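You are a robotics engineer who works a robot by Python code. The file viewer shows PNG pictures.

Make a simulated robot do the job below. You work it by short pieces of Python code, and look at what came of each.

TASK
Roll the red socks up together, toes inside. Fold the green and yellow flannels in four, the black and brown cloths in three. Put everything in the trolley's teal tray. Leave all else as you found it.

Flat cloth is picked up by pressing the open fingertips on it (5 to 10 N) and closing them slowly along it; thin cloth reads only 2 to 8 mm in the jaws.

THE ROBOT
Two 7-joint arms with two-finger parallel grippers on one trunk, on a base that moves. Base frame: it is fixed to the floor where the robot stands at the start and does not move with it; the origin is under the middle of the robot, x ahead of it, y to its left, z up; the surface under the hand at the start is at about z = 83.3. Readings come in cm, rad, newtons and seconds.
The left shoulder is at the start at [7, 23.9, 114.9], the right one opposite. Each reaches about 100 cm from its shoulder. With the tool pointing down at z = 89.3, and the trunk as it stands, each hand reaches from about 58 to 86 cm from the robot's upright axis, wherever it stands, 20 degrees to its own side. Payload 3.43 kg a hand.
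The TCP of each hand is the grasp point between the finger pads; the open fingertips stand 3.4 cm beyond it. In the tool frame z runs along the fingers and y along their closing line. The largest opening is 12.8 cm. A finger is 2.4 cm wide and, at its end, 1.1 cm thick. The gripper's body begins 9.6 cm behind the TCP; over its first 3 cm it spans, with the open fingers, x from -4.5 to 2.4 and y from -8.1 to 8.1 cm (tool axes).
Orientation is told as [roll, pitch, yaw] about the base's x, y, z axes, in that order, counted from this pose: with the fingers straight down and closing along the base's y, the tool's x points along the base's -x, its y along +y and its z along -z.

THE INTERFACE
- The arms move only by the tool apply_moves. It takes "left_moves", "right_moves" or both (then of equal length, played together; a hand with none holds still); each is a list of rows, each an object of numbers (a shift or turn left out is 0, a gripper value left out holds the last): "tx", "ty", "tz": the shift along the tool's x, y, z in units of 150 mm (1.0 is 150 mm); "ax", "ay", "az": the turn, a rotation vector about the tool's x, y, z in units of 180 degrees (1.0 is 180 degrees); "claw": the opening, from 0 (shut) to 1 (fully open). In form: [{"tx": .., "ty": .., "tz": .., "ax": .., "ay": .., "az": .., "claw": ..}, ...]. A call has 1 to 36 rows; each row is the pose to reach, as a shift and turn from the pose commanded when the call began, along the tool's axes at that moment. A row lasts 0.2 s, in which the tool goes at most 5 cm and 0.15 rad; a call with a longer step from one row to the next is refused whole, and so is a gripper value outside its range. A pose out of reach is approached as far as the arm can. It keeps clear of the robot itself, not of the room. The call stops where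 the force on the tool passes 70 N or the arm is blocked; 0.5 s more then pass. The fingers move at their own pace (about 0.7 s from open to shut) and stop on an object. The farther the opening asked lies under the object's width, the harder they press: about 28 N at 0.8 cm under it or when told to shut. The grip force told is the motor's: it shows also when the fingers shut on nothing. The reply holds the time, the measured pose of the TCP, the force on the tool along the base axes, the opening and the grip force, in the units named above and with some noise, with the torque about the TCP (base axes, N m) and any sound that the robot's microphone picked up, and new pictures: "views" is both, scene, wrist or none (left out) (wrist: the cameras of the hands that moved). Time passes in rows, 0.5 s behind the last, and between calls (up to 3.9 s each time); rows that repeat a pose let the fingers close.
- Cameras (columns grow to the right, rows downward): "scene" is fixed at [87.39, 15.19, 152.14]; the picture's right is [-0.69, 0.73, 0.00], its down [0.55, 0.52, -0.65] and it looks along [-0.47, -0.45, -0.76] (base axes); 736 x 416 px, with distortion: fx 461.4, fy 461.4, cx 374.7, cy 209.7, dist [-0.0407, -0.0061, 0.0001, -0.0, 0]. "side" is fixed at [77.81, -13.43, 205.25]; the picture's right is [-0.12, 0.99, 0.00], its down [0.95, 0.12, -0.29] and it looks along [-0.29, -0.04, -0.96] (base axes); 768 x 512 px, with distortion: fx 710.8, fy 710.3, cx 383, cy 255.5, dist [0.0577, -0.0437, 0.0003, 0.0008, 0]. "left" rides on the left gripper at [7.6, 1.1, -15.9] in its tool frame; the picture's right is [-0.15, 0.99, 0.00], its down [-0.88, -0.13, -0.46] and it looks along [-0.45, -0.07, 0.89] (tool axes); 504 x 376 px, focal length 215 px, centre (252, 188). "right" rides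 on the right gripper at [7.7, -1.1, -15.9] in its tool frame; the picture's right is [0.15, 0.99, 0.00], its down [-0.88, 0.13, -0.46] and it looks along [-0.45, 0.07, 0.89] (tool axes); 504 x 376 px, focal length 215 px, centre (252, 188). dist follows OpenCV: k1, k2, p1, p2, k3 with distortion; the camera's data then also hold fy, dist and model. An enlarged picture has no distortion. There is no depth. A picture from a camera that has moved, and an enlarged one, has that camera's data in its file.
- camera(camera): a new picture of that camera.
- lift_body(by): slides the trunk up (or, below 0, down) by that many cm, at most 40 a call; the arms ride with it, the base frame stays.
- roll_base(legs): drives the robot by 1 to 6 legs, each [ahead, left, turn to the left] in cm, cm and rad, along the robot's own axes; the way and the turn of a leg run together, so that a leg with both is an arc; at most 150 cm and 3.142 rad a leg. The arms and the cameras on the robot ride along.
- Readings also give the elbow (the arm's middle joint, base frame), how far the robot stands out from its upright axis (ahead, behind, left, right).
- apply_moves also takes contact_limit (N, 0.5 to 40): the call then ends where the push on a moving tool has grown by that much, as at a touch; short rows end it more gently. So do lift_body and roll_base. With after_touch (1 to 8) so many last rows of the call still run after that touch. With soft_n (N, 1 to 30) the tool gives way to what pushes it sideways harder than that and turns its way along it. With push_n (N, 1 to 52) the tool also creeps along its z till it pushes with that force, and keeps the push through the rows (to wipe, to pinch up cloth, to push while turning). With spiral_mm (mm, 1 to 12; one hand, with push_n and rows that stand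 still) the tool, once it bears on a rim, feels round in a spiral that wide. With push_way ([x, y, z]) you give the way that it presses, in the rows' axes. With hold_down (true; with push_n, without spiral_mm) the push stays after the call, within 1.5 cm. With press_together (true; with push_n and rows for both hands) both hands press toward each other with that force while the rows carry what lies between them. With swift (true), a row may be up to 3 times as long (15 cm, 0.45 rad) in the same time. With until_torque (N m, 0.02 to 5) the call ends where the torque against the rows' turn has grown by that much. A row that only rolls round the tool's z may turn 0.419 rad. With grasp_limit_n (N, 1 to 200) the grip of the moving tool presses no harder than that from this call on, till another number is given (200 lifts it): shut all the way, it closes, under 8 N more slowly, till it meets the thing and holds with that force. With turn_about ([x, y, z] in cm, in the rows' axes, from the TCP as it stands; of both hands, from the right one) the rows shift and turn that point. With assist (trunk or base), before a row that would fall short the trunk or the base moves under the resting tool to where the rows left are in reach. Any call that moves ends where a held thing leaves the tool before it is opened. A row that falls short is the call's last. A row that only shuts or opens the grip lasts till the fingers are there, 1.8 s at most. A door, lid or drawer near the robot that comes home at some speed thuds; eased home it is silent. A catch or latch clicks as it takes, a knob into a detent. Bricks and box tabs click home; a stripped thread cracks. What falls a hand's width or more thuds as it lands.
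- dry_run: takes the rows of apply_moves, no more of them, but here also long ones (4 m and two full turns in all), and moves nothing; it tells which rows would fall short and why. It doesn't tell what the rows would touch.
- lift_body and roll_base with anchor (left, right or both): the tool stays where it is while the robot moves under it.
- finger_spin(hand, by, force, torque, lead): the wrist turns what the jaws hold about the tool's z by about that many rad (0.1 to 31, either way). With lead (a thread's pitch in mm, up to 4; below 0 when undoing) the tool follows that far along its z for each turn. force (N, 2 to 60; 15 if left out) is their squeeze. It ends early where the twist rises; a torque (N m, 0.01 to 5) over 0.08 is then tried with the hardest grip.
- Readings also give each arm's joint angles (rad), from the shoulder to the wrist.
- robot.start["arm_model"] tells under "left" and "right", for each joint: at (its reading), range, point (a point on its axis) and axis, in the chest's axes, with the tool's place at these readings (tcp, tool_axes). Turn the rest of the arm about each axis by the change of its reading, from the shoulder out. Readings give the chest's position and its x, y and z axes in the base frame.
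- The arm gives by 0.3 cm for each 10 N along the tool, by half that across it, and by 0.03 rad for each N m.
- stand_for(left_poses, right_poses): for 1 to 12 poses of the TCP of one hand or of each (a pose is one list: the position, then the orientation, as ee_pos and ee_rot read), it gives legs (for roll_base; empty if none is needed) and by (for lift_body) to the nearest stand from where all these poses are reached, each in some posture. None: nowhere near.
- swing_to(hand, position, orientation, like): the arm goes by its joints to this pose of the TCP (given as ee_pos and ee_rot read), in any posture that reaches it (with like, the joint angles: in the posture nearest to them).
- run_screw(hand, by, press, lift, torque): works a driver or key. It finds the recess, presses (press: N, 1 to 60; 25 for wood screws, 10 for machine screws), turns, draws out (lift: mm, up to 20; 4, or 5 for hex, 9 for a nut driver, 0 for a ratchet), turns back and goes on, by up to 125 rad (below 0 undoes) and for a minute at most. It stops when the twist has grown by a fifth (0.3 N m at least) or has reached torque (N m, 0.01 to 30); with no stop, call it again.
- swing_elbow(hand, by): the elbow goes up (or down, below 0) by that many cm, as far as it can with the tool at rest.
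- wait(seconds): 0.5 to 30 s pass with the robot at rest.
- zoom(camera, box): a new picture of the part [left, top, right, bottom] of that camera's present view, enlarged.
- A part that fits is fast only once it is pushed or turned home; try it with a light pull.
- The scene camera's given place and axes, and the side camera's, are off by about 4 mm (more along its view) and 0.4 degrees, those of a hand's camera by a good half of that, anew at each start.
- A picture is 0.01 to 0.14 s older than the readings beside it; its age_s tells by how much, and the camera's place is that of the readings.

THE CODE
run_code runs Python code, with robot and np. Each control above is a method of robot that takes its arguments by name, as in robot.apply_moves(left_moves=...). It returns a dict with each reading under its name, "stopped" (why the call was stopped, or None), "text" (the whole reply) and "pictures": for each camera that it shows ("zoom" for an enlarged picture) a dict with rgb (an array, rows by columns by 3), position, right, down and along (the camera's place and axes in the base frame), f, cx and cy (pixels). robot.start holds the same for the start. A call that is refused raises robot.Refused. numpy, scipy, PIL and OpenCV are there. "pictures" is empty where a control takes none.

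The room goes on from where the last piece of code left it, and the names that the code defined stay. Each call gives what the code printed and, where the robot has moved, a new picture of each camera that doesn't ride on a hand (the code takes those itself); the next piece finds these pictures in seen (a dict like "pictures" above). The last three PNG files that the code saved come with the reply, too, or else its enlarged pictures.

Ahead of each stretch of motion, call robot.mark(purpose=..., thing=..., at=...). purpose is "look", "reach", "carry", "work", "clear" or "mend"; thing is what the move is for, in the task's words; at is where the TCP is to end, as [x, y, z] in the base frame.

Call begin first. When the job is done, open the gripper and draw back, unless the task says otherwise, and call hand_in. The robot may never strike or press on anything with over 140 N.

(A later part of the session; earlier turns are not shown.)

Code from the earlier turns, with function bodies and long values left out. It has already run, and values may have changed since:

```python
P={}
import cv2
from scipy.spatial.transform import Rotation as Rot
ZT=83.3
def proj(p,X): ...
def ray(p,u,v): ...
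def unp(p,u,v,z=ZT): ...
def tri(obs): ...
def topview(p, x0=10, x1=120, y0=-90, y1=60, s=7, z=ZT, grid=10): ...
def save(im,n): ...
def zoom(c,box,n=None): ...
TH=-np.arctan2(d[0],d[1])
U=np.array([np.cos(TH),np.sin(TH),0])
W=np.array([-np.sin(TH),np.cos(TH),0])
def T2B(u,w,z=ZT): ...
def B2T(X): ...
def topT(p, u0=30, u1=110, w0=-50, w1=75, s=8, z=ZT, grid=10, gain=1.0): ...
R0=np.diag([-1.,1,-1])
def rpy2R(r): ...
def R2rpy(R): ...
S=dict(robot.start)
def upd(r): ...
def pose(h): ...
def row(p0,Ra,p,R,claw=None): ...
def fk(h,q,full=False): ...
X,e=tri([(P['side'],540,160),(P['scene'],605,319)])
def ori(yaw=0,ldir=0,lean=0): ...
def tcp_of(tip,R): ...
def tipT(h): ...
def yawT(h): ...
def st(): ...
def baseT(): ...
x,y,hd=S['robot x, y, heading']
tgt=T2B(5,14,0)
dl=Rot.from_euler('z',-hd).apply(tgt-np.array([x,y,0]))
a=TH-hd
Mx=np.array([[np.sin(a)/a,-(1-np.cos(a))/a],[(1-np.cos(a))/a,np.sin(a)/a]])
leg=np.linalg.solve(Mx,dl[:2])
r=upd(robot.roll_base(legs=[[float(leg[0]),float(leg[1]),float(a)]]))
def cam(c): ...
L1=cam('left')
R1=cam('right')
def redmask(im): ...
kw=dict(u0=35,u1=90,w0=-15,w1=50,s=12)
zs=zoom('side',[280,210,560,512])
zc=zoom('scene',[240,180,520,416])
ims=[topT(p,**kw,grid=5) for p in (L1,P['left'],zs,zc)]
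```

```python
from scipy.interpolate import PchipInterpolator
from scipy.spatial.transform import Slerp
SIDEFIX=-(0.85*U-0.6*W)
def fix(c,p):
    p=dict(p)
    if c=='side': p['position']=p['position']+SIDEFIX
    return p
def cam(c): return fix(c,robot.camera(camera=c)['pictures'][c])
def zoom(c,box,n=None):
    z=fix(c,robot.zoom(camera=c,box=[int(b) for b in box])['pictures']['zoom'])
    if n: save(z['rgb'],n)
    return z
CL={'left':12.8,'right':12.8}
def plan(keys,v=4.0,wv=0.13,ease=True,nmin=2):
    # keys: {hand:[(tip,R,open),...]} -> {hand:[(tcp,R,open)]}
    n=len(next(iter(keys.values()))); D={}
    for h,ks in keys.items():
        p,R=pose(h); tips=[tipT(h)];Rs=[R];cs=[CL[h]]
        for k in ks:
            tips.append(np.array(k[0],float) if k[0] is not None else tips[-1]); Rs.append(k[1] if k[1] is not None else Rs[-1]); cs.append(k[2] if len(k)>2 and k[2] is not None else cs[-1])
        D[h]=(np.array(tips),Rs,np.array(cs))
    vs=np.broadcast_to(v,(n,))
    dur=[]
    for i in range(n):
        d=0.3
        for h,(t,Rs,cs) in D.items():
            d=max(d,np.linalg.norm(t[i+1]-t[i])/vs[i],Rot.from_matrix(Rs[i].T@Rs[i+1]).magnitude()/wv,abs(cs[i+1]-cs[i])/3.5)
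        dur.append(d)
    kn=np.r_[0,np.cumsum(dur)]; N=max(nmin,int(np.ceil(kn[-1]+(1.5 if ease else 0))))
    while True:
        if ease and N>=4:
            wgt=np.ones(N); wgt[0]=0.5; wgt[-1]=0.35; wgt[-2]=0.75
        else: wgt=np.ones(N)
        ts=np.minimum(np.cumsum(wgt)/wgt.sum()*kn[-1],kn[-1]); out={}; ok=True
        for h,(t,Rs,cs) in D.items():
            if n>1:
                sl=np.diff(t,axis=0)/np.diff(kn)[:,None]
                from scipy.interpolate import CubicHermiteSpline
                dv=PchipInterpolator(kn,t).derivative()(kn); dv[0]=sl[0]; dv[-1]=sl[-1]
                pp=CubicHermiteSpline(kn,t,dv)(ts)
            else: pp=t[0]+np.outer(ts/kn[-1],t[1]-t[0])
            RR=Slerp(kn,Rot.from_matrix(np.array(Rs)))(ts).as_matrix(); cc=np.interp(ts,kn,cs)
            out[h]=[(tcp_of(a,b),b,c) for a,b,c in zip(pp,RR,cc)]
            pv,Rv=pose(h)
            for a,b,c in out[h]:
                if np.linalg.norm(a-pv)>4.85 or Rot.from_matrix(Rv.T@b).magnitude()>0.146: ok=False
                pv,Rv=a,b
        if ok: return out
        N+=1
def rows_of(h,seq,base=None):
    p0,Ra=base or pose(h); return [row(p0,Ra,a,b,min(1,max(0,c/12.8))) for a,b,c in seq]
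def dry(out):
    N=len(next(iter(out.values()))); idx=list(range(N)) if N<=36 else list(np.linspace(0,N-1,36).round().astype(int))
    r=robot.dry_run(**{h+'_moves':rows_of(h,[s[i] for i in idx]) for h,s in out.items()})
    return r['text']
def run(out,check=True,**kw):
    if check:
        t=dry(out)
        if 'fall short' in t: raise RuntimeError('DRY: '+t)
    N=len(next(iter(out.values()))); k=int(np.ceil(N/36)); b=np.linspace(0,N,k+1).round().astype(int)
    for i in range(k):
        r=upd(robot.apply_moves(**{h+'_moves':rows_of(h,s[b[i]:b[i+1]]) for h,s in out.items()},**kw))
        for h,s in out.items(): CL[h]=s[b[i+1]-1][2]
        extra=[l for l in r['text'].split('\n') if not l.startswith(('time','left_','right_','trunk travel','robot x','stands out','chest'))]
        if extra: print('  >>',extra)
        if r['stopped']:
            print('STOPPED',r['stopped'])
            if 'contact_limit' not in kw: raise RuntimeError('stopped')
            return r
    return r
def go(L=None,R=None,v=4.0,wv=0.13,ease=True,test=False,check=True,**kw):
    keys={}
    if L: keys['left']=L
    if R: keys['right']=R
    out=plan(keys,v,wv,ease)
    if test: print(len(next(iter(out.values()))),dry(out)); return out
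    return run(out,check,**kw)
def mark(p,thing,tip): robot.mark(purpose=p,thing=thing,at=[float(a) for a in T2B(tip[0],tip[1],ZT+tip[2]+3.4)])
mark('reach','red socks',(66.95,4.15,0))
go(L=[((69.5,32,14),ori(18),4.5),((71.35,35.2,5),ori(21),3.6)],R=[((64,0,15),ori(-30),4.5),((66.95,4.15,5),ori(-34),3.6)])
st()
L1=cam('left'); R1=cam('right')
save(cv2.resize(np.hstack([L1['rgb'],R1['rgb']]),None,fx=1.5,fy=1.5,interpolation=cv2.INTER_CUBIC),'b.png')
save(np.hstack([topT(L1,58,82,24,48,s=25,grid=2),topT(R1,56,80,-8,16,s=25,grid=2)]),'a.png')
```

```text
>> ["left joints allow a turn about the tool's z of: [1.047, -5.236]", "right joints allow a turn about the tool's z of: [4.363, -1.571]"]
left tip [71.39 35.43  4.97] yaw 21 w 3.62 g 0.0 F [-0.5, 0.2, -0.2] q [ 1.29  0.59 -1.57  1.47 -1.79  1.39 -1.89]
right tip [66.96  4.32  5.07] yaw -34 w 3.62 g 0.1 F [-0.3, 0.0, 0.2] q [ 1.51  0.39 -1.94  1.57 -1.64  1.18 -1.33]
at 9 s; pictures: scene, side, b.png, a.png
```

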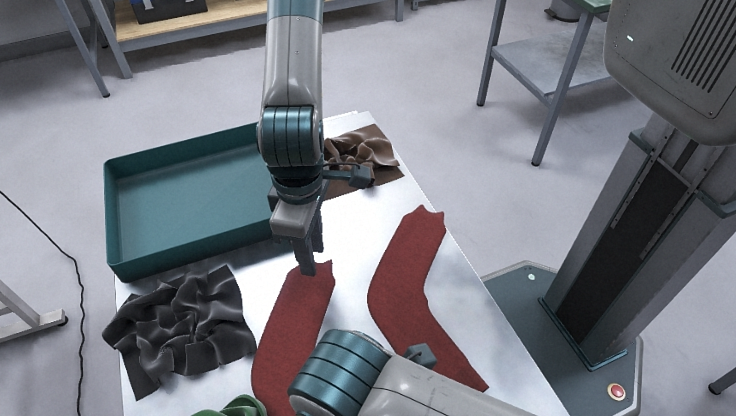

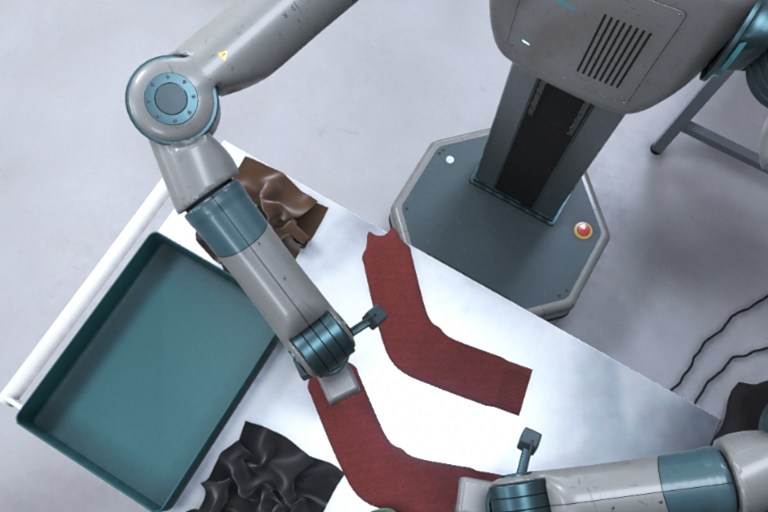

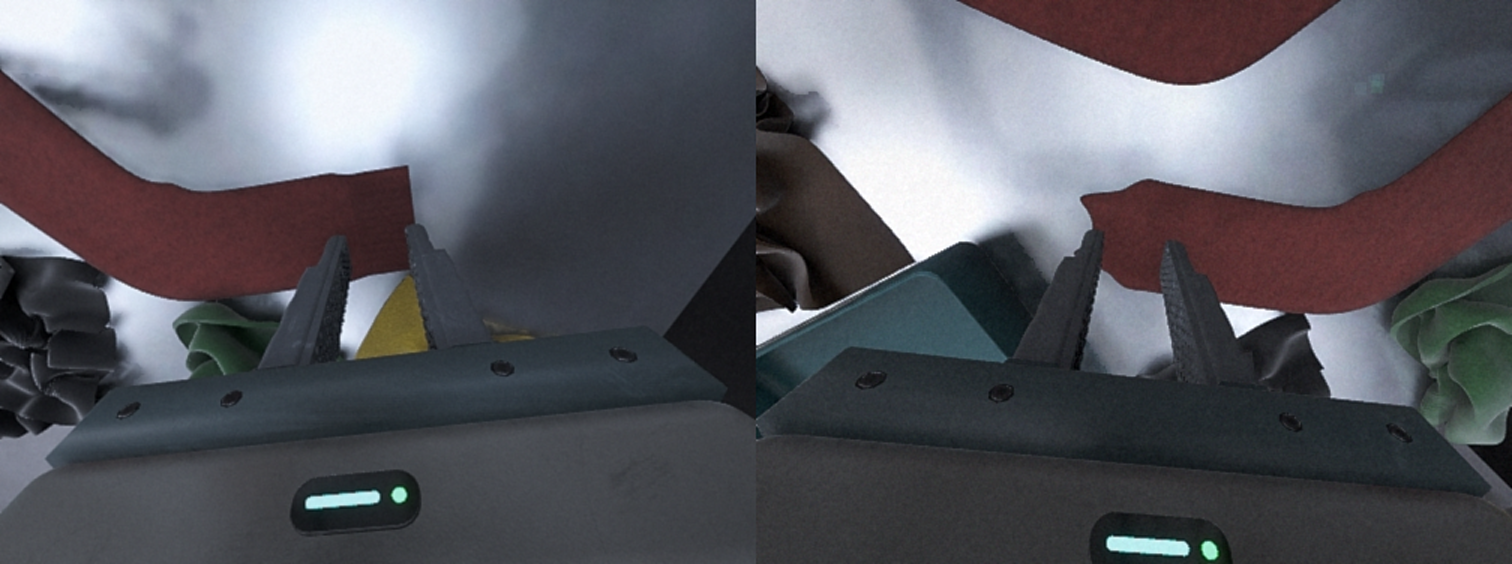

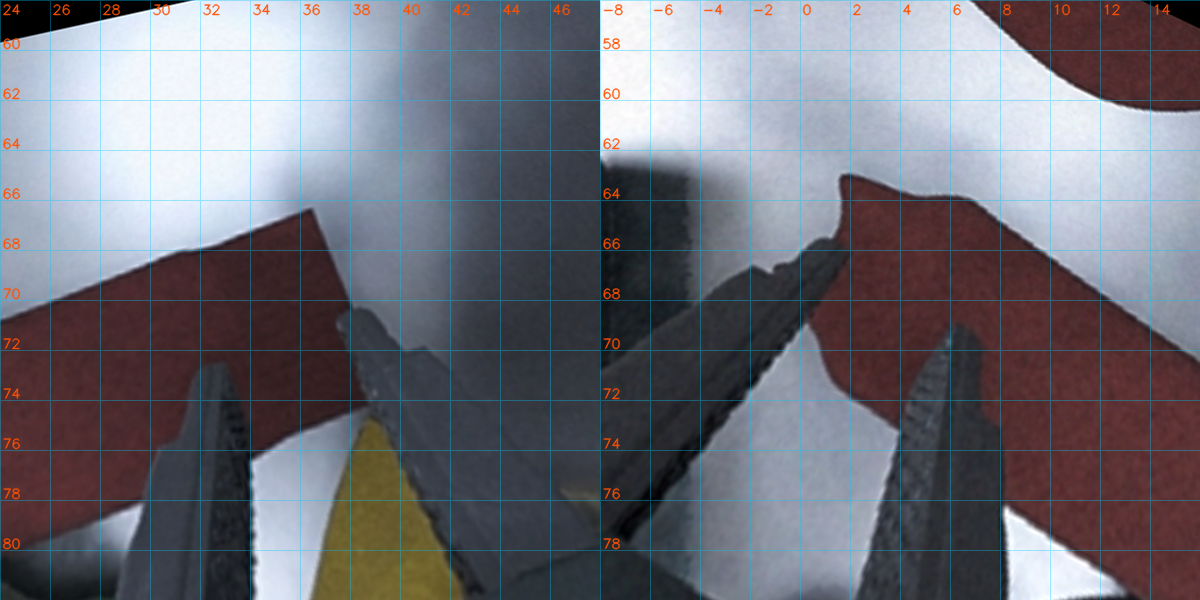

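```python
def pinch(hands,force=7,wait=6,step=0.45,end=0.0,**kw):
    out={}
    n=int(np.ceil(max(CL[h]-end for h in hands)/step))
    for h in hands:
        p,R=pose(h); cs=[CL[h]]*wait+list(np.linspace(CL[h],end,n+1)[1:])+[end]
        out[h]=[(p,R,c) for c in cs]
    return run(out,check=False,push_n=force,**kw)
def hands_pic(n='b.png',hs=('left','right'),box=(110,60,400,260)):
    ims=[zoom(h,box)['rgb'] for h in hs]
    save(cv2.resize(np.hstack(ims),None,fx=1.5,fy=1.5,interpolation=cv2.INTER_CUBIC),n)
go(L=[((71.3,35.0,1.0),ori(21),3.6)],R=[((66.95,4.0,1.0),ori(-34),3.6)],v=2.5)
r=pinch(['left','right']); print(r['text']); st(); hands_pic()
```

```text
>> ["left joints allow a turn about the tool's z of: [1.047, -5.061]", "right joints allow a turn about the tool's z of: [4.363, -1.571]"]
  >> ["left joints allow a turn about the tool's z of: [1.047, -5.411]", "right joints allow a turn about the tool's z of: [4.363, -1.571]"]
time: 14.9
left_ee_pos: [79.35, 3.48, 86.99]
left_ee_rot: [-0.002, 0.002, -0.04]
left_ft_force: [-0.8, -0.1, 7.2]
left_mean force: [-0.2, 0.09, 5.99]
left_torque: [0.03, 0.05, 0.01]
left_gripper_width: 0.41
left_grip_force: 28.1
left_joint angles: [1.23, 0.553, -1.59, 1.389, -1.826, 1.325, -1.902]
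left_elbow: [66.7, 33.8, 119.8]
right_ee_pos: [63.04, -23.07, 86.94]
right_ee_rot: [0.01, 0.003, -1.005]
right_ft_force: [0.4, 0.6, 7.5]
right_mean force: [0.09, 0.52, 5.79]
right_torque: [0.1, -0.07, -0.01]
right_gripper_width: 0.32
right_grip_force: 27.5
right_joint angles: [1.426, 0.38, -1.953, 1.51, -1.693, 1.119, -1.361]
right_elbow: [38.6, -42.0, 125.5]
left joints allow a turn about the tool's z of: [1.047, -5.411]
right joints allow a turn about the tool's z of: [4.363, -1.571]
trunk travel left (down, up): [-80.6, 13.4]
robot x, y, heading: [9.73, 10.81, -0.409]
stands out: [72.0, 30.0, 51.0, 45.0]
chest position: [10.35, 10.68, 132.55]
chest axes: [[0.9175, -0.3978, -0.0034], [0.3978, 0.9175, -0.0003], [0.0033, -0.0011, 1.0]]
left tip [71.33 34.92  0.29] yaw 21 w 0.41 g 28.1 F [-0.8, -0.1, 7.2] q [ 1.23  0.55 -1.59  1.39 -1.83  1.32 -1.9 ]
right tip [67.02  4.11  0.24] yaw -34 w 0.32 g 27.5 F [0.4, 0.6, 7.5] q [ 1.43  0.38 -1.95  1.51 -1.69  1.12 -1.36]
at 15 s; pictures: scene, side, b.png
```

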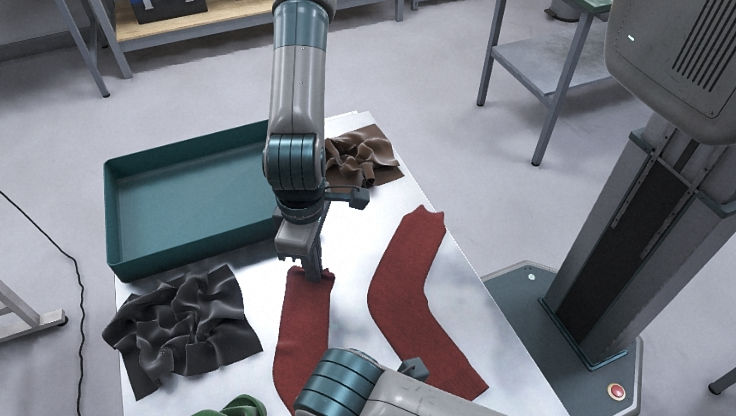

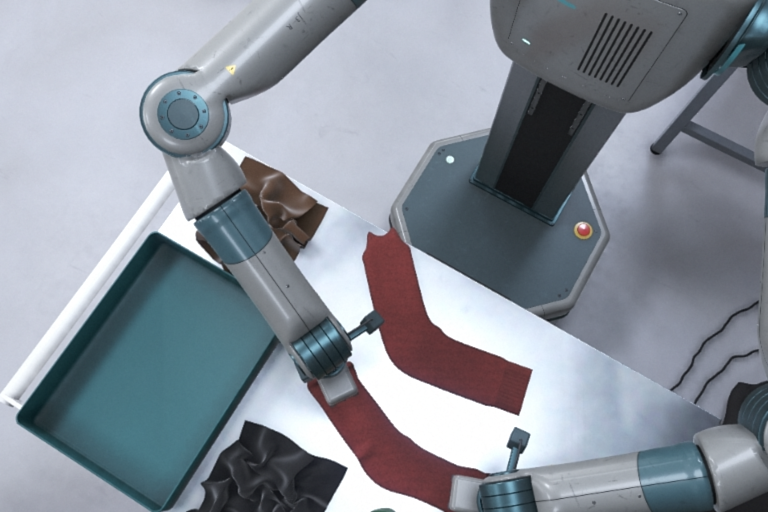

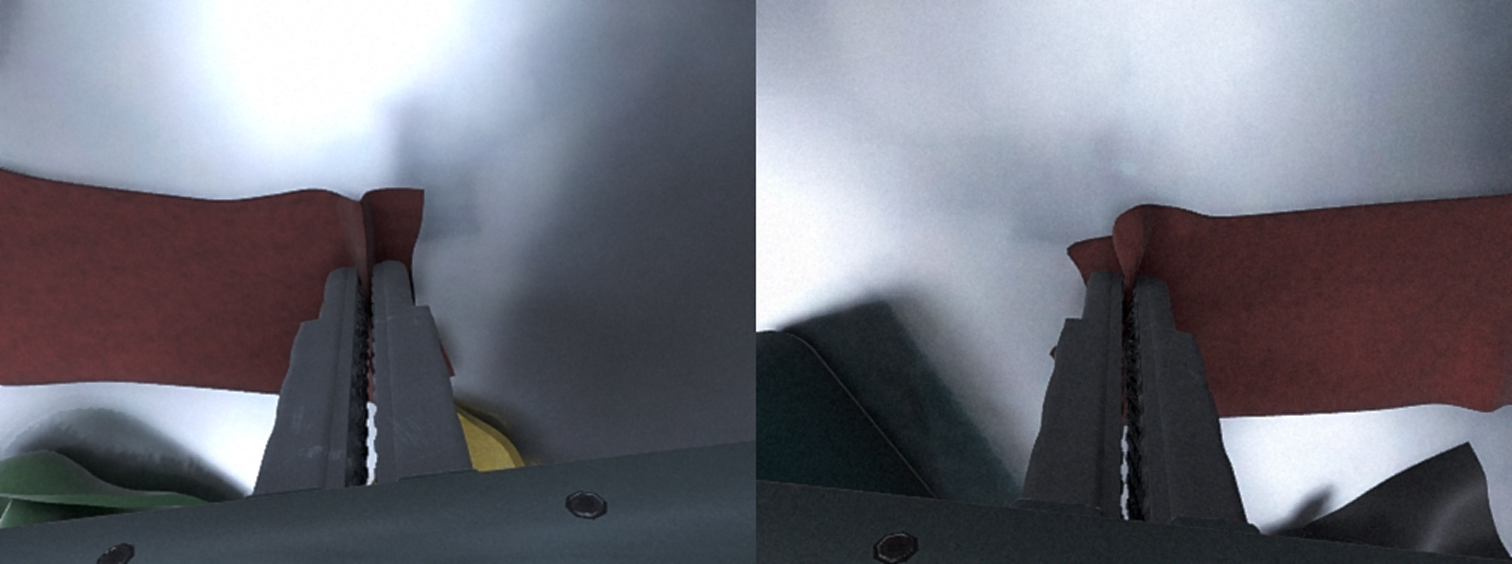

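```python
mark('carry','red socks',(44.3,2.1,1))
nrm=np.array([0.945,-0.328,0]); RA=np.array([44.3,2.1,0]); LA=np.array([53.5,28.6,0]); Z=np.array([0,0,1.])
go(L=[((70.5,33,7),ori(19),0),(LA+9*nrm+13.5*Z,ori(10),0)],R=[((66.5,4.8,7),ori(-36),0),(RA+9*nrm+13.5*Z,ori(-45),0)],v=2.5)
st(); hands_pic(box=(0,0,504,300))
```

```text
>> ["left joints allow a turn about the tool's z of: [1.222, -4.712]", "right joints allow a turn about the tool's z of: [3.84, -2.094]"]
left tip [61.94 25.63 13.18] yaw 10 w 0.38 g 28.0 F [0.2, 0.4, -0.4] q [ 1.38  0.54 -1.55  1.84 -1.75  1.54 -1.67]
right tip [52.74 -0.87 13.22] yaw -45 w 0.32 g 27.8 F [0.4, 0.1, -0.8] q [ 1.65  0.63 -1.93  2.17 -1.7   1.28 -0.81]
at 19 s; pictures: scene, side, b.png
```

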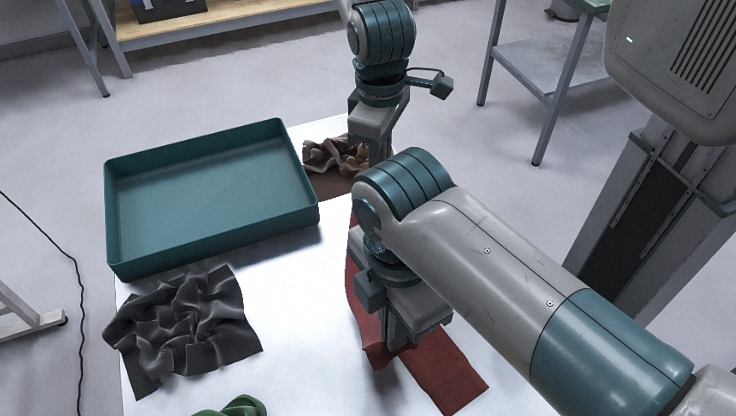

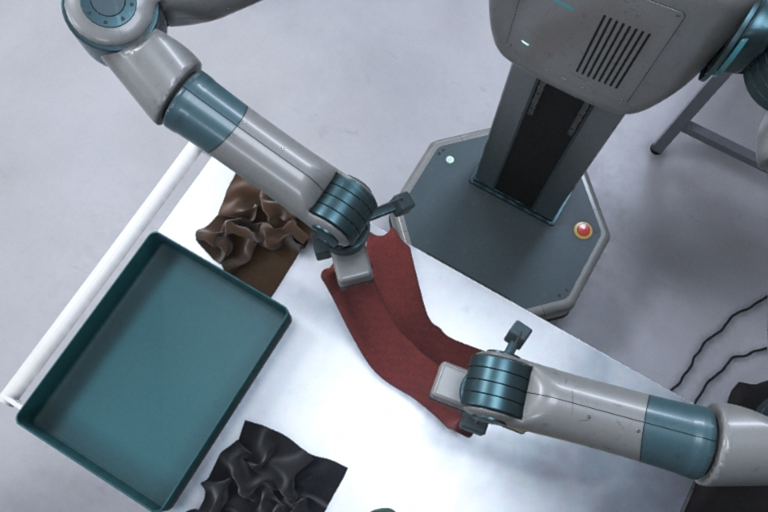

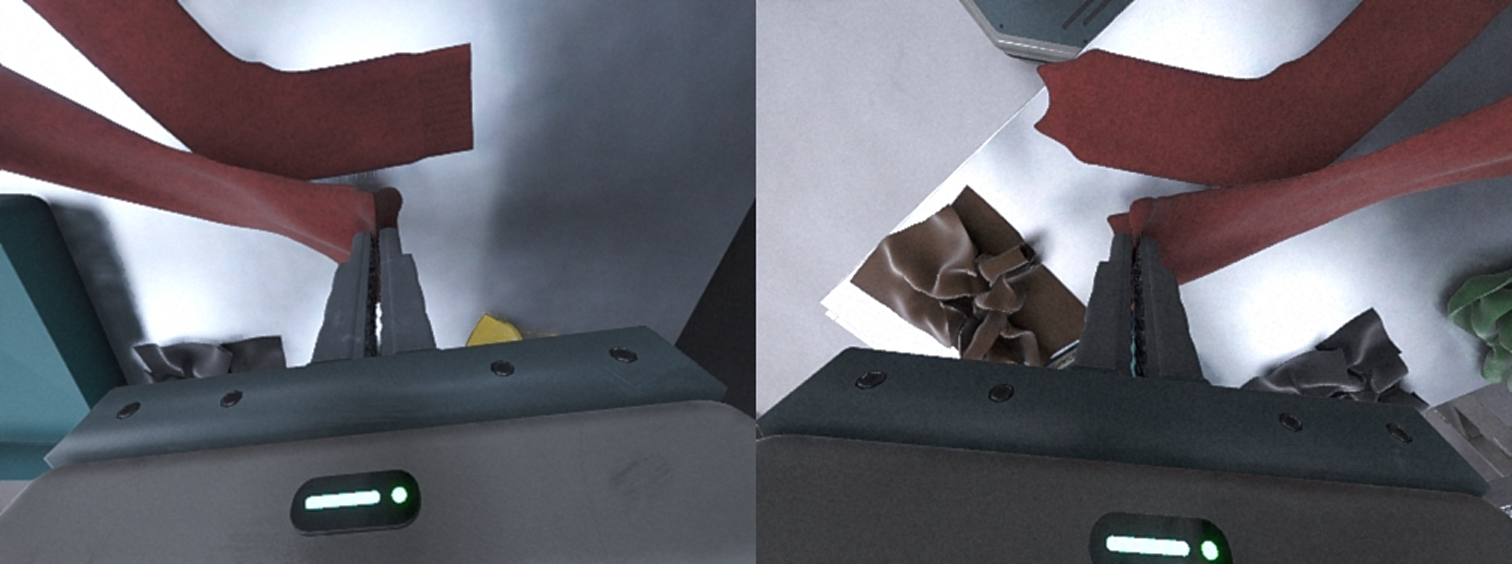

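```python
arc=[(7.5,10.3),(4.2,7.3),(1.2,3.8),(0,0.9)]
go(L=[(LA+a*nrm+b*Z,ori(10),0) for a,b in arc],R=[(RA+a*nrm+b*Z,ori(-45),0) for a,b in arc],v=2.0)
st(); hands_pic(box=(0,0,504,300)); zs=zoom('side',[320,200,580,440],'a.png')
```

```text
>> ["left joints allow a turn about the tool's z of: [1.571, -4.887]", "right joints allow a turn about the tool's z of: [4.014, -2.793]"]
left tip [53.52 28.74  0.88] yaw 10 w 0.38 g 28.8 F [0.0, 0.3, 0.6] q [ 1.17  0.64 -1.67  2.   -2.01  1.41 -1.55]
right tip [44.3   2.23  0.98] yaw -45 w 0.32 g 27.8 F [-0.3, -0.2, 0.5] q [ 1.38  0.52 -2.05  2.23 -2.08  1.24 -0.51]
at 25 s; pictures: scene, side, b.png, a.png
```

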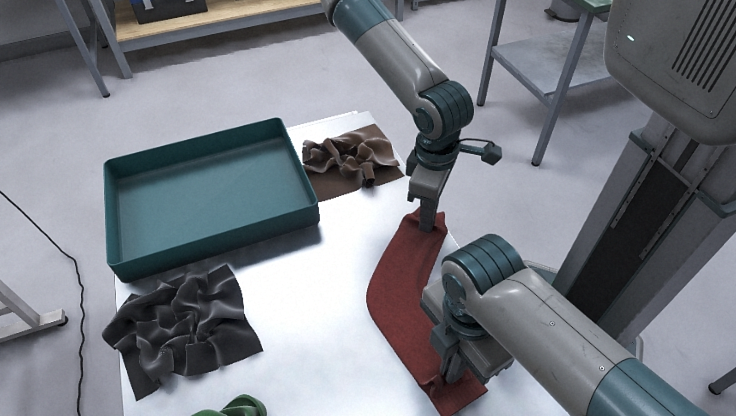

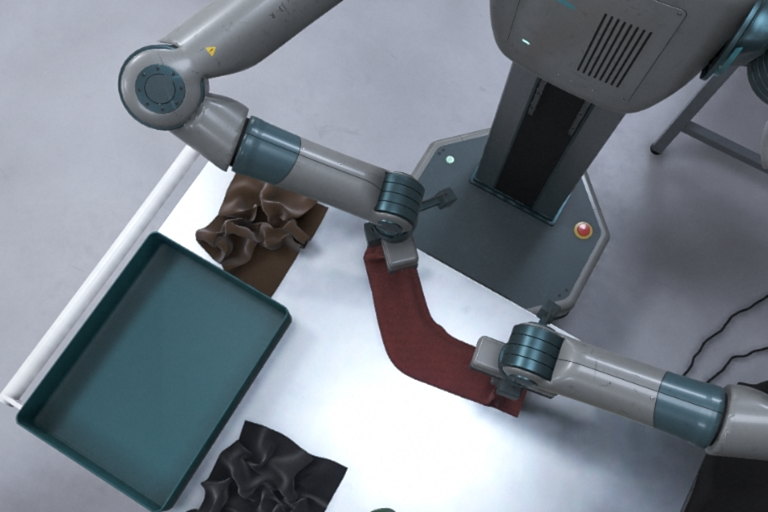

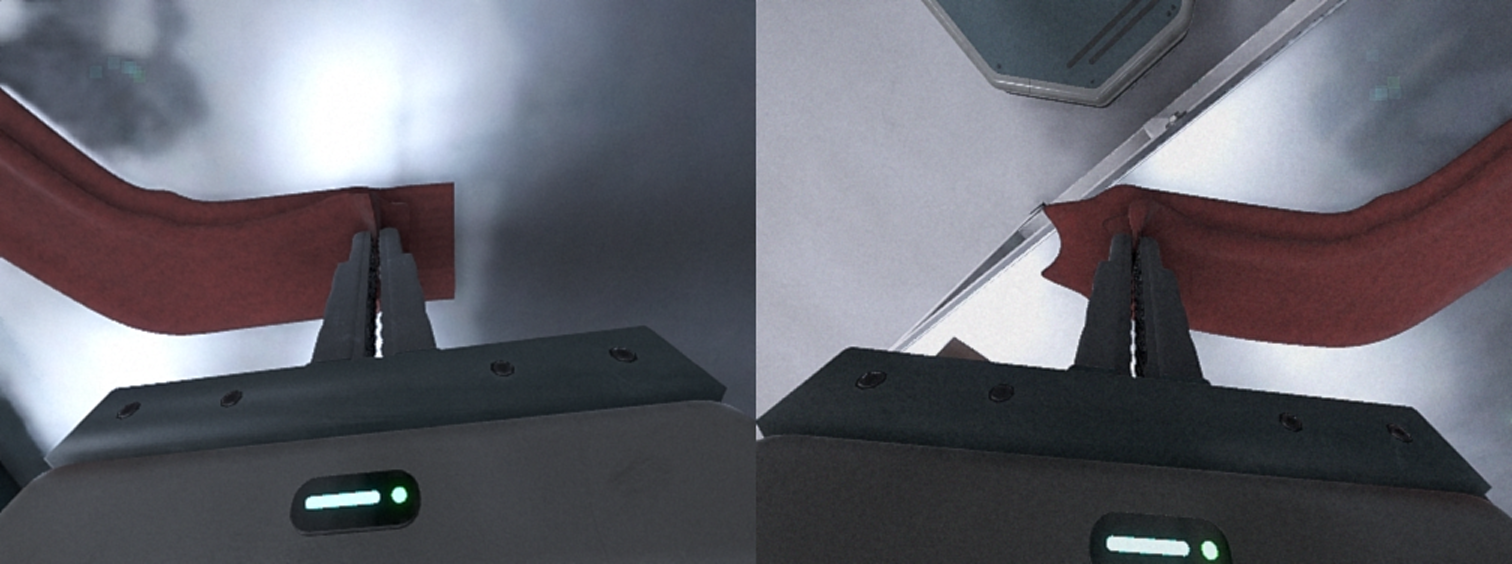

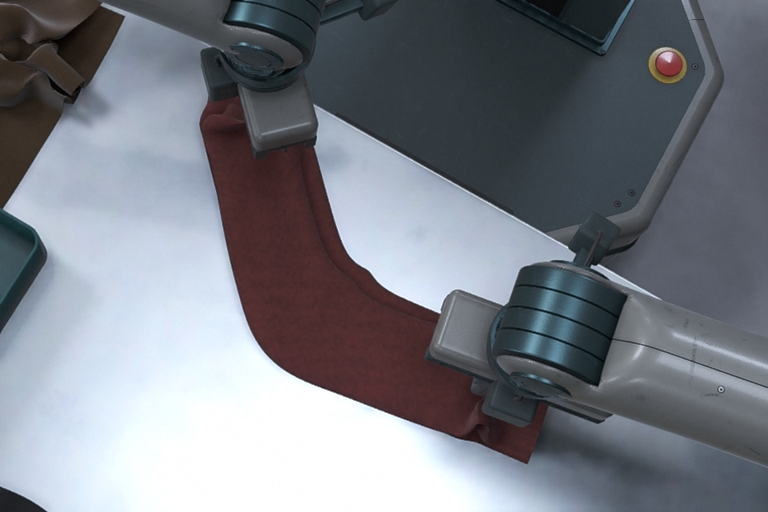

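```python
def hv(a): return np.array([np.cos(np.radians(a)),np.sin(np.radians(a)),0])
mark('clear','red socks',(43.15,0.96,5))
La=LA-0.3*nrm; Ra_=RA-0.3*nrm
out=plan({'left':[(La+0.55*Z,ori(10),0)],'right':[(Ra_+0.5*Z,ori(-45),0)]},ease=False)
for k in range(1,8):
    f=k/7
    out['left'].append((tcp_of(La+1.6*f*hv(100)+0.55*Z,ori(10)),ori(10),0.4+3.3*f))
    out['right'].append((tcp_of(Ra_-1.6*f*hv(45)+0.5*Z,ori(-45)),ori(-45),0.4+3.3*f))
for hh in (0.55,1.5,3.5,5):
    out['left'].append((tcp_of(La+1.6*hv(100)+hh*Z,ori(10)),ori(10),3.7))
    out['right'].append((tcp_of(Ra_-1.6*hv(45)+hh*Z,ori(-45)),ori(-45),3.7))
run(out)
st(); hands_pic(box=(60,40,444,300)); zs=zoom('scene',[320,180,520,416],'a.png')
```

```text
>> ["left joints allow a turn about the tool's z of: [1.571, -4.887]", "right joints allow a turn about the tool's z of: [3.84, -2.793]"]
left tip [52.9  30.22  5.01] yaw 10 w 3.7 g 0.2 F [-0.4, 0.0, -0.7] q [ 1.24  0.69 -1.65  2.09 -1.95  1.45 -1.54]
right tip [42.89  1.04  4.89] yaw -45 w 3.7 g 0.1 F [0.1, -0.5, -0.5] q [ 1.45  0.56 -2.04  2.34 -2.03  1.27 -0.48]
at 29 s; pictures: scene, side, b.png, a.png
```

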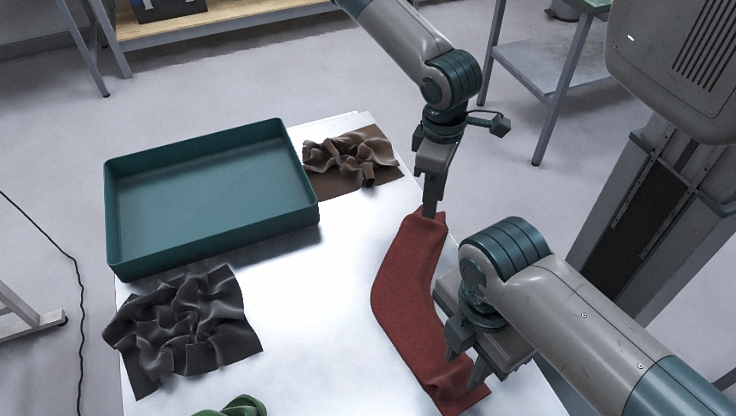

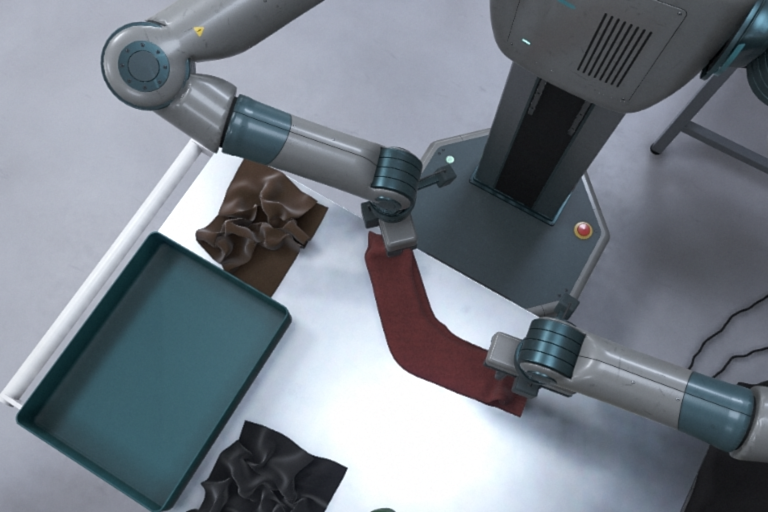

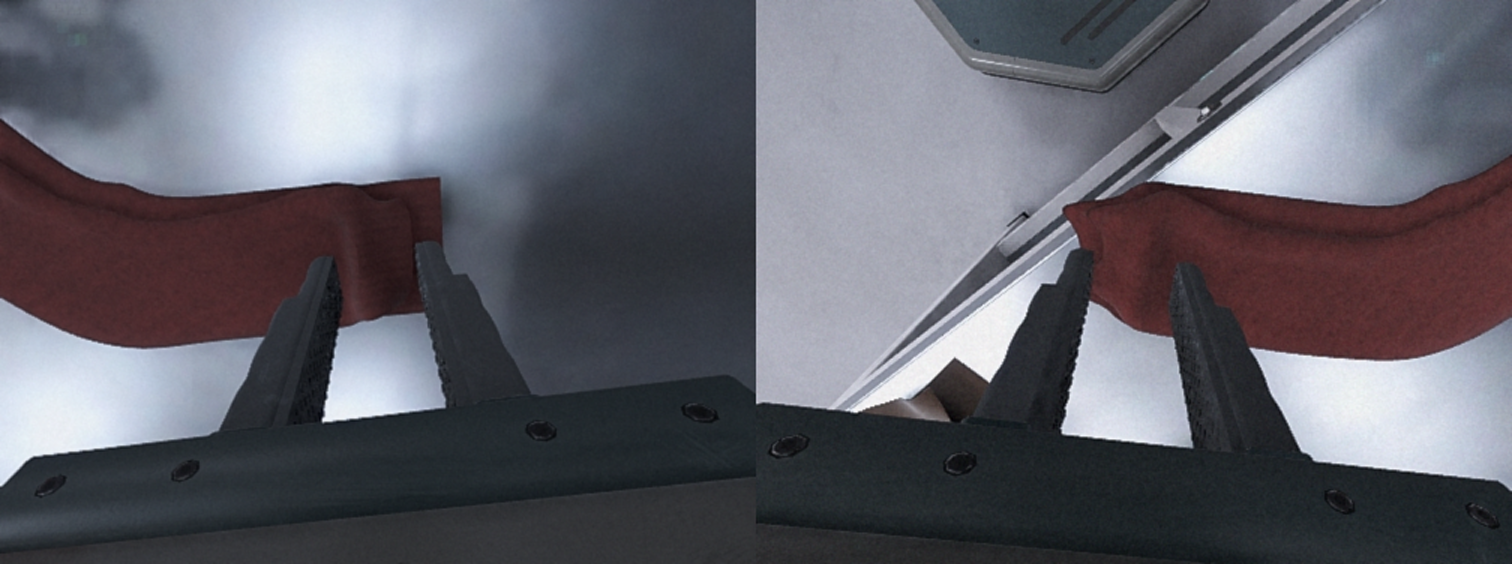

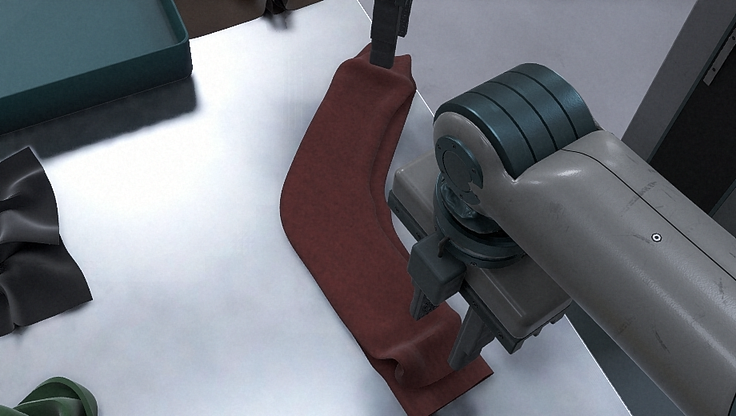

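```python
def zoomT(c,tip,rad,n=None,gain=1.0):
    p=cam(c); X=T2B(tip[0],tip[1],ZT+tip[2]); u,v=proj(p,X); k=p['f']*rad/((X-p['position'])@p['along'])
    H,Wd=p['rgb'].shape[:2]
    z=zoom(c,[max(0,u-k),max(0,v-k),min(Wd,u+k),min(H,v+k)])
    if n: save(gam(z['rgb'],gain),n)
    return z
def gam(im,g): return (255*(im/255.)**(1/g)).astype(np.uint8) if g!=1 else im
a=zoomT('scene',(46,4,0),10); b=zoomT('right',(46,4,0),10); c=zoomT('scene',(53,22,0),12)
save(np.hstack([gam(a['rgb'],1.5),gam(c['rgb'],1.5)]),'a.png')
save(np.hstack([topT(b,36,56,-8,12,s=35,grid=2,z=ZT+.3,gain=1.5),topT(a,36,56,-8,12,s=35,grid=2,z=ZT+.3,gain=1.5)]),'b.png')
```

```text
at 29 s; pictures: a.png, b.png
```

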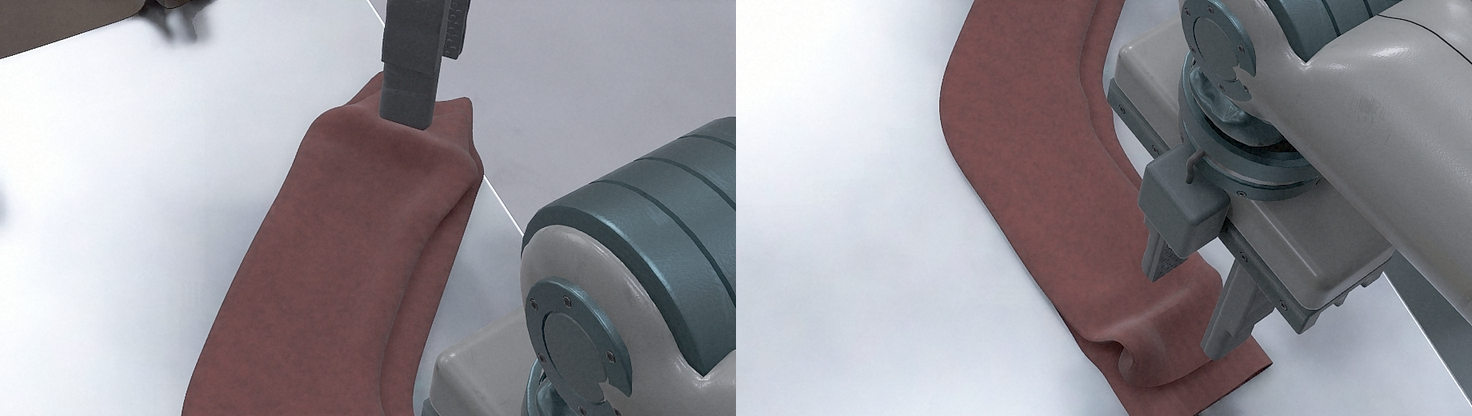

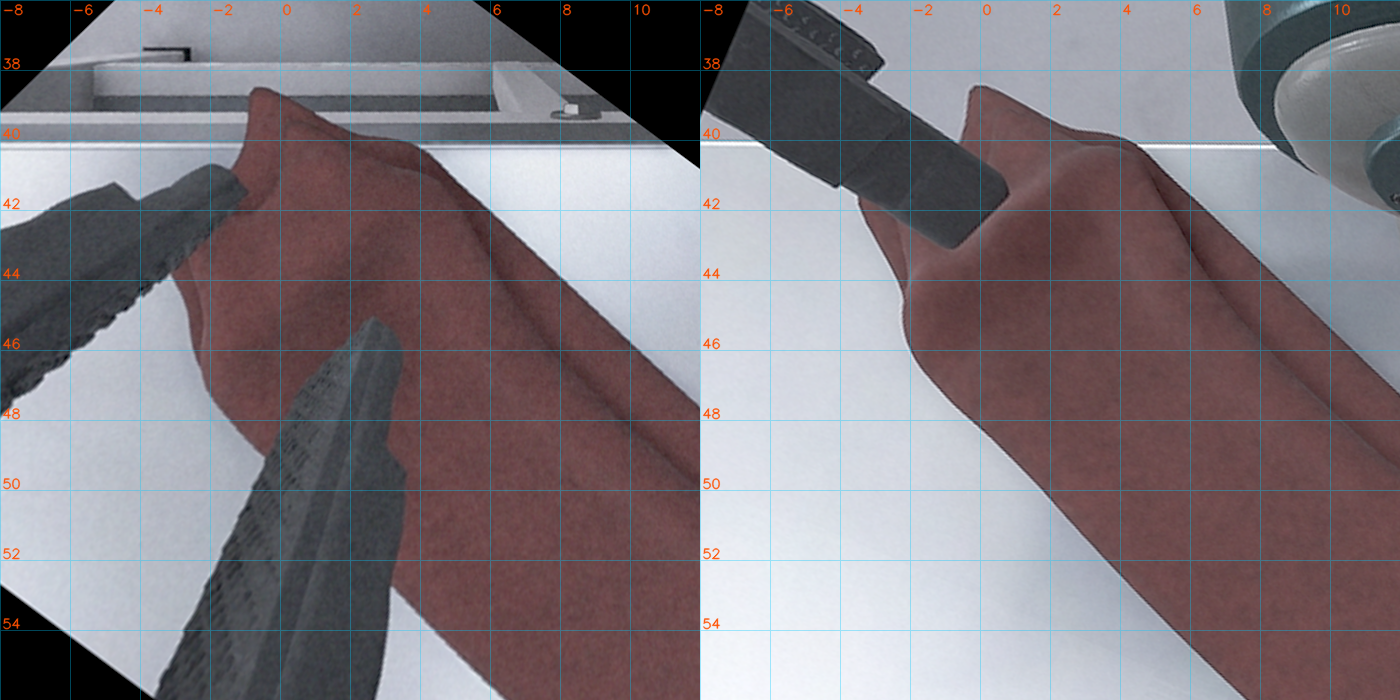

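```python
def pinch2(spec,force=7,wait=6,step=0.45,end=0.0,**kw):
    # spec: {hand: shift of the tip (u,w,h) made while closing}
    out={}; n=int(np.ceil(max(CL[h]-end for h in spec)/step))
    for h,sh in spec.items():
        p,R=pose(h); d=sh[0]*U+sh[1]*W+sh[2]*Z
        out[h]=[(p,R,CL[h])]*wait+[(p+d*k/n,R,CL[h]+(end-CL[h])*k/n) for k in range(1,n+1)]+[(p+d,R,end)]
    return run(out,check=False,push_n=force,**kw)
O=np.array([41.0,-1.4,0]); sd=hv(45)
mark('reach','red socks',O+1.95*sd)
Rk=ori(-45,225,4)
go(L=[((53,36,12),ori(15),3.7),((52,44,16),ori(25),3.7)],R=[(O+1.95*sd+3*Z,Rk,4.3),(O+1.95*sd+0.9*Z,Rk,4.3)],v=3.5)
r=pinch2({'right':1.9*sd},force=8); st()
a=zoomT('scene',(45,3,0),9); b=zoomT('right',(44,2,0),9)
save(np.hstack([gam(cv2.resize(a['rgb'],(920,520)),1.5),gam(cv2.resize(b['rgb'],(697,520)),1.5)]),'a.png')
```

```text
>> ["left joints allow a turn about the tool's z of: [1.396, -4.538]", "right joints allow a turn about the tool's z of: [4.189, -2.793]"]
  >> ["right joints allow a turn about the tool's z of: [4.189, -2.793]"]
left tip [51.96 44.02 15.99] yaw 25 w 3.7 g 0.0 F [-0.4, -0.2, -0.2] q [ 1.38  1.06 -1.52  2.22 -1.72  1.53 -1.54]
right tip [43.67  1.41  0.36] yaw -45 w 0.49 g 28.1 F [-1.5, -1.1, 7.1] q [ 1.35  0.58 -2.06  2.29 -2.21  1.23 -0.49]
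at 34 s; pictures: scene, side, a.png
```

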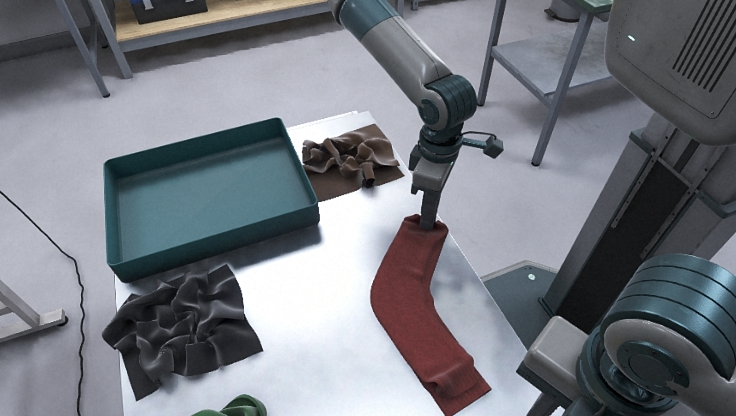

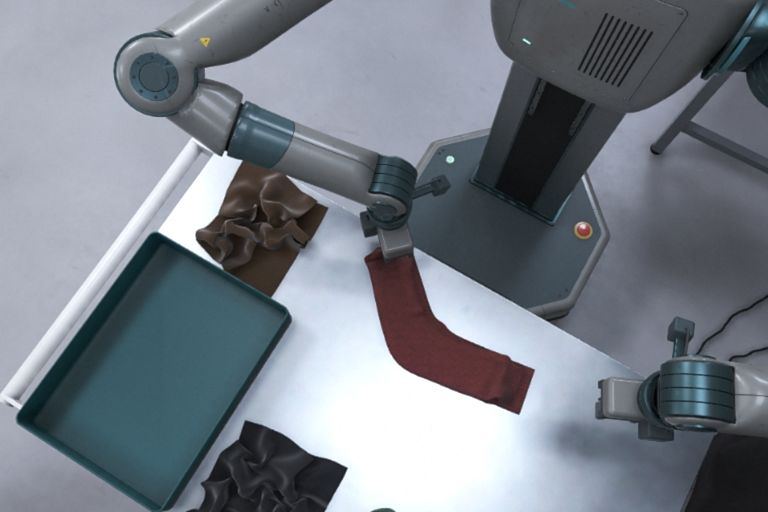

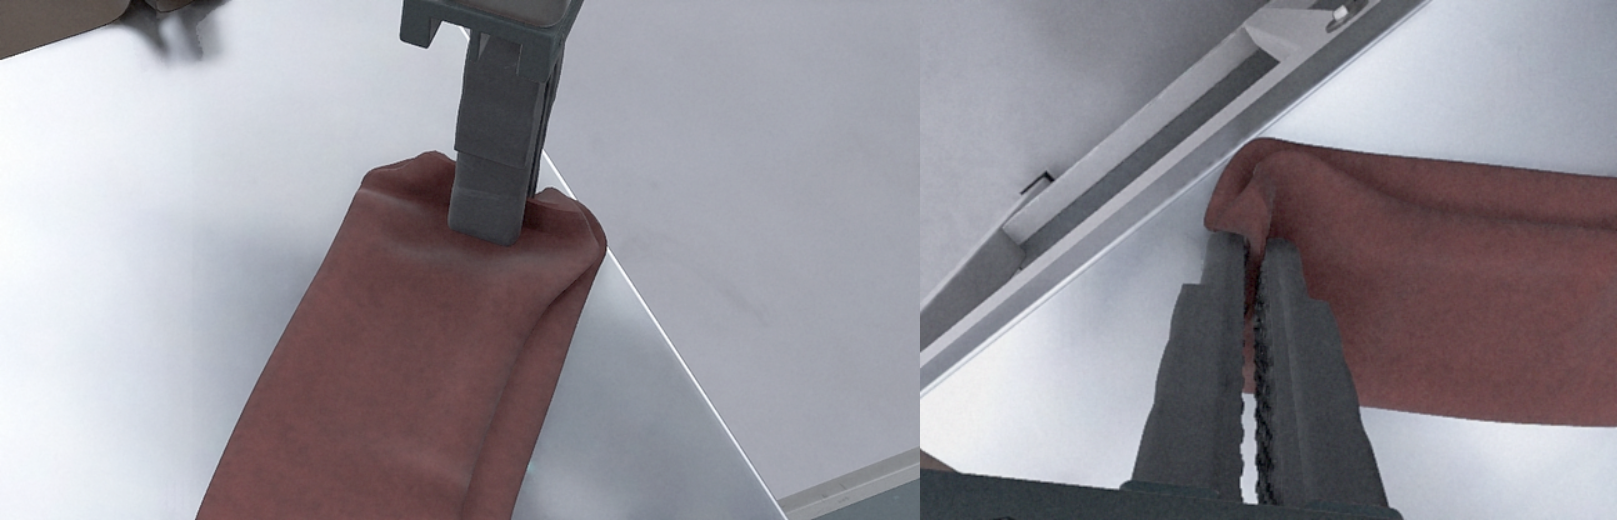

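```python
def run(out,check=True,**kw):
    if check:
        t=dry(out)
        if 'fall short' in t: raise RuntimeError('DRY: '+t)
    N=len(next(iter(out.values()))); k=int(np.ceil(N/36)); b=np.linspace(0,N,k+1).round().astype(int)
    for i in range(k):
        r=upd(robot.apply_moves(**{h+'_moves':rows_of(h,s[b[i]:b[i+1]]) for h,s in out.items()},**kw))
        for h,s in out.items(): CL[h]=s[b[i+1]-1][2]
        extra=[l for l in r['text'].split('\n') if not l.startswith(('time','left_','right_','trunk travel','robot x','stands out','chest','left joints allow','right joints allow'))]
        if extra: print('  >>',extra)
        if r['stopped']:
            print('STOPPED',r['stopped'])
            if 'contact_limit' not in kw: raise RuntimeError('stopped')
            return r
    return r
def lo(hd,lean): return ori(hd-90,hd,lean)
def two(tip,rad,h='right',c='scene',n='a.png'):
    a=zoomT(c,tip,rad); b=zoomT(h,tip,rad)
    f=lambda im:gam(cv2.resize(im,(int(im.shape[1]*520/im.shape[0]),520),interpolation=cv2.INTER_CUBIC),1.5)
    save(np.hstack([f(a['rgb']),f(b['rgb'])]),n); return a,b
mark('work','red socks',O+7.3*sd+1.7*Z)
go(R=[(O+4.4*sd+1.8*Z,lo(45,8),0),(O+5.8*sd+2.4*Z,lo(45,30),0),(O+7.4*sd+1.8*Z,lo(45,52),0)],v=1.5,wv=0.12)
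st(); two((46,3.5,1),8)
```

```text
left tip [51.97 44.03 15.99] yaw 25 w 3.7 g 0.0 F [-0.3, -0.2, -0.2] q [ 1.38  1.05 -1.52  2.22 -1.72  1.53 -1.54]
right tip [46.27  3.89  1.54] yaw -45 w 0.46 g 28.0 F [0.8, 1.4, 1.6] q [ 1.3   0.04 -2.07  1.31 -1.25  1.8  -1.04]
at 38 s; pictures: scene, side, a.png
```

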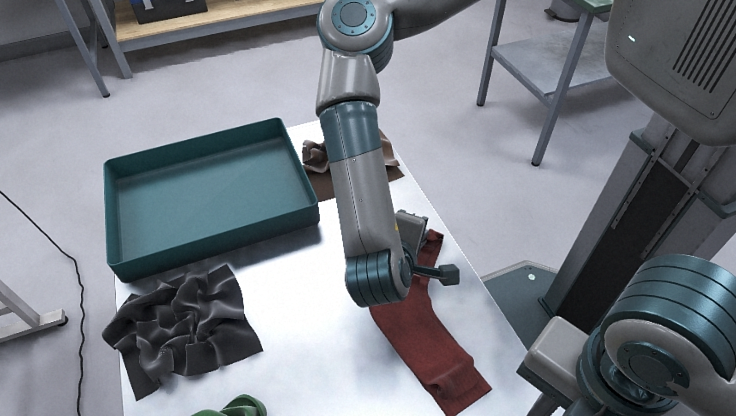

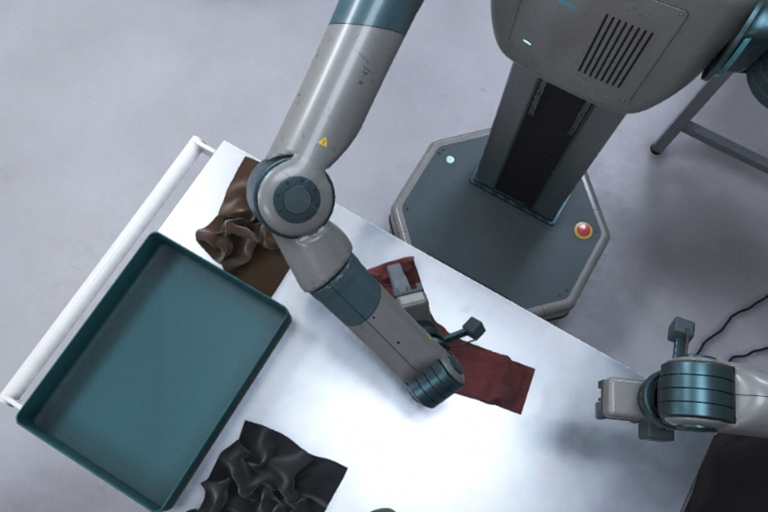

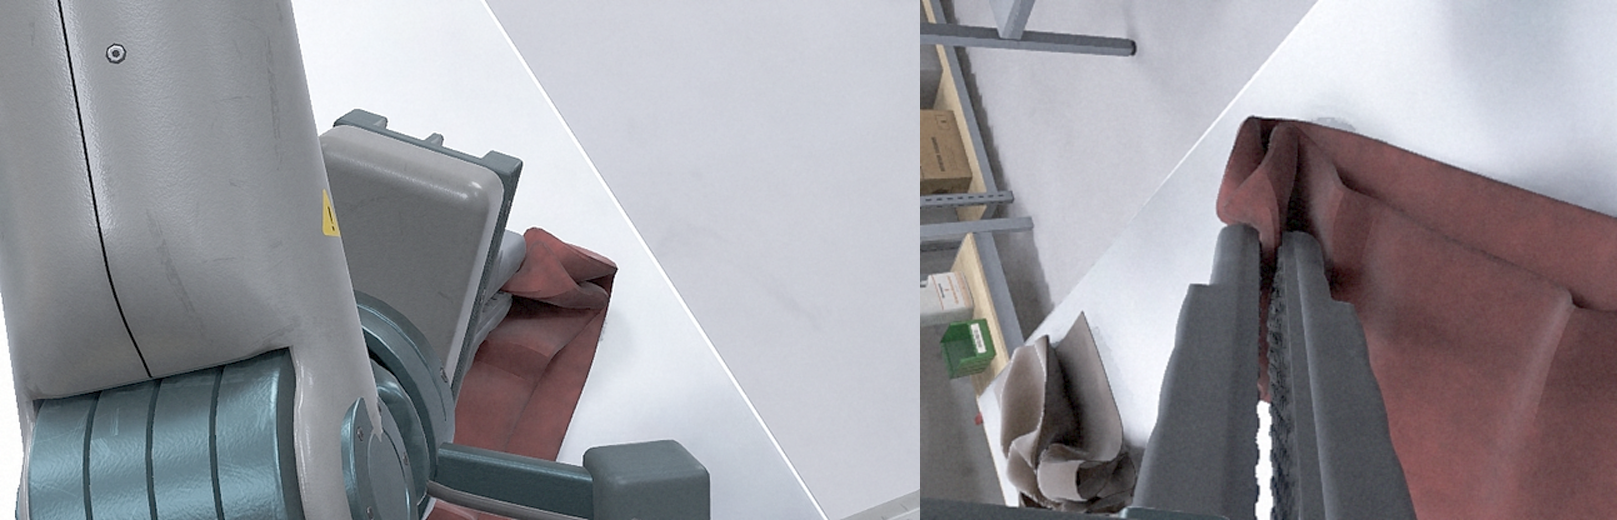

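```python
go(R=[(O+8.0*sd+1.9*Z,lo(45,52),0),(O+7.9*sd+2.25*Z,lo(45,52),1.4),(O+11*sd+3.0*Z,lo(45,48),1.6),(O+12*sd+6*Z,lo(45,25),4),(O+9*sd+7*Z,lo(45,-5),6)],v=[1,.5,1.5,3,3],wv=0.13)
st(); a,b=two((46.5,4,1),8)
c=zoomT('side',(46.5,4,1),12,'b.png',1.5)
```

```text
left tip [51.97 44.03 15.99] yaw 25 w 3.7 g 0.1 F [-0.5, 0.0, -0.2] q [ 1.38  1.06 -1.52  2.22 -1.72  1.53 -1.54]
right tip [47.42  4.84  6.95] yaw -45 w 6.1 g 0.0 F [-0.3, -0.4, -0.1] q [ 1.5   0.52 -1.99  2.27 -2.01  1.23 -0.51]
at 43 s; pictures: scene, side, a.png, b.png
```

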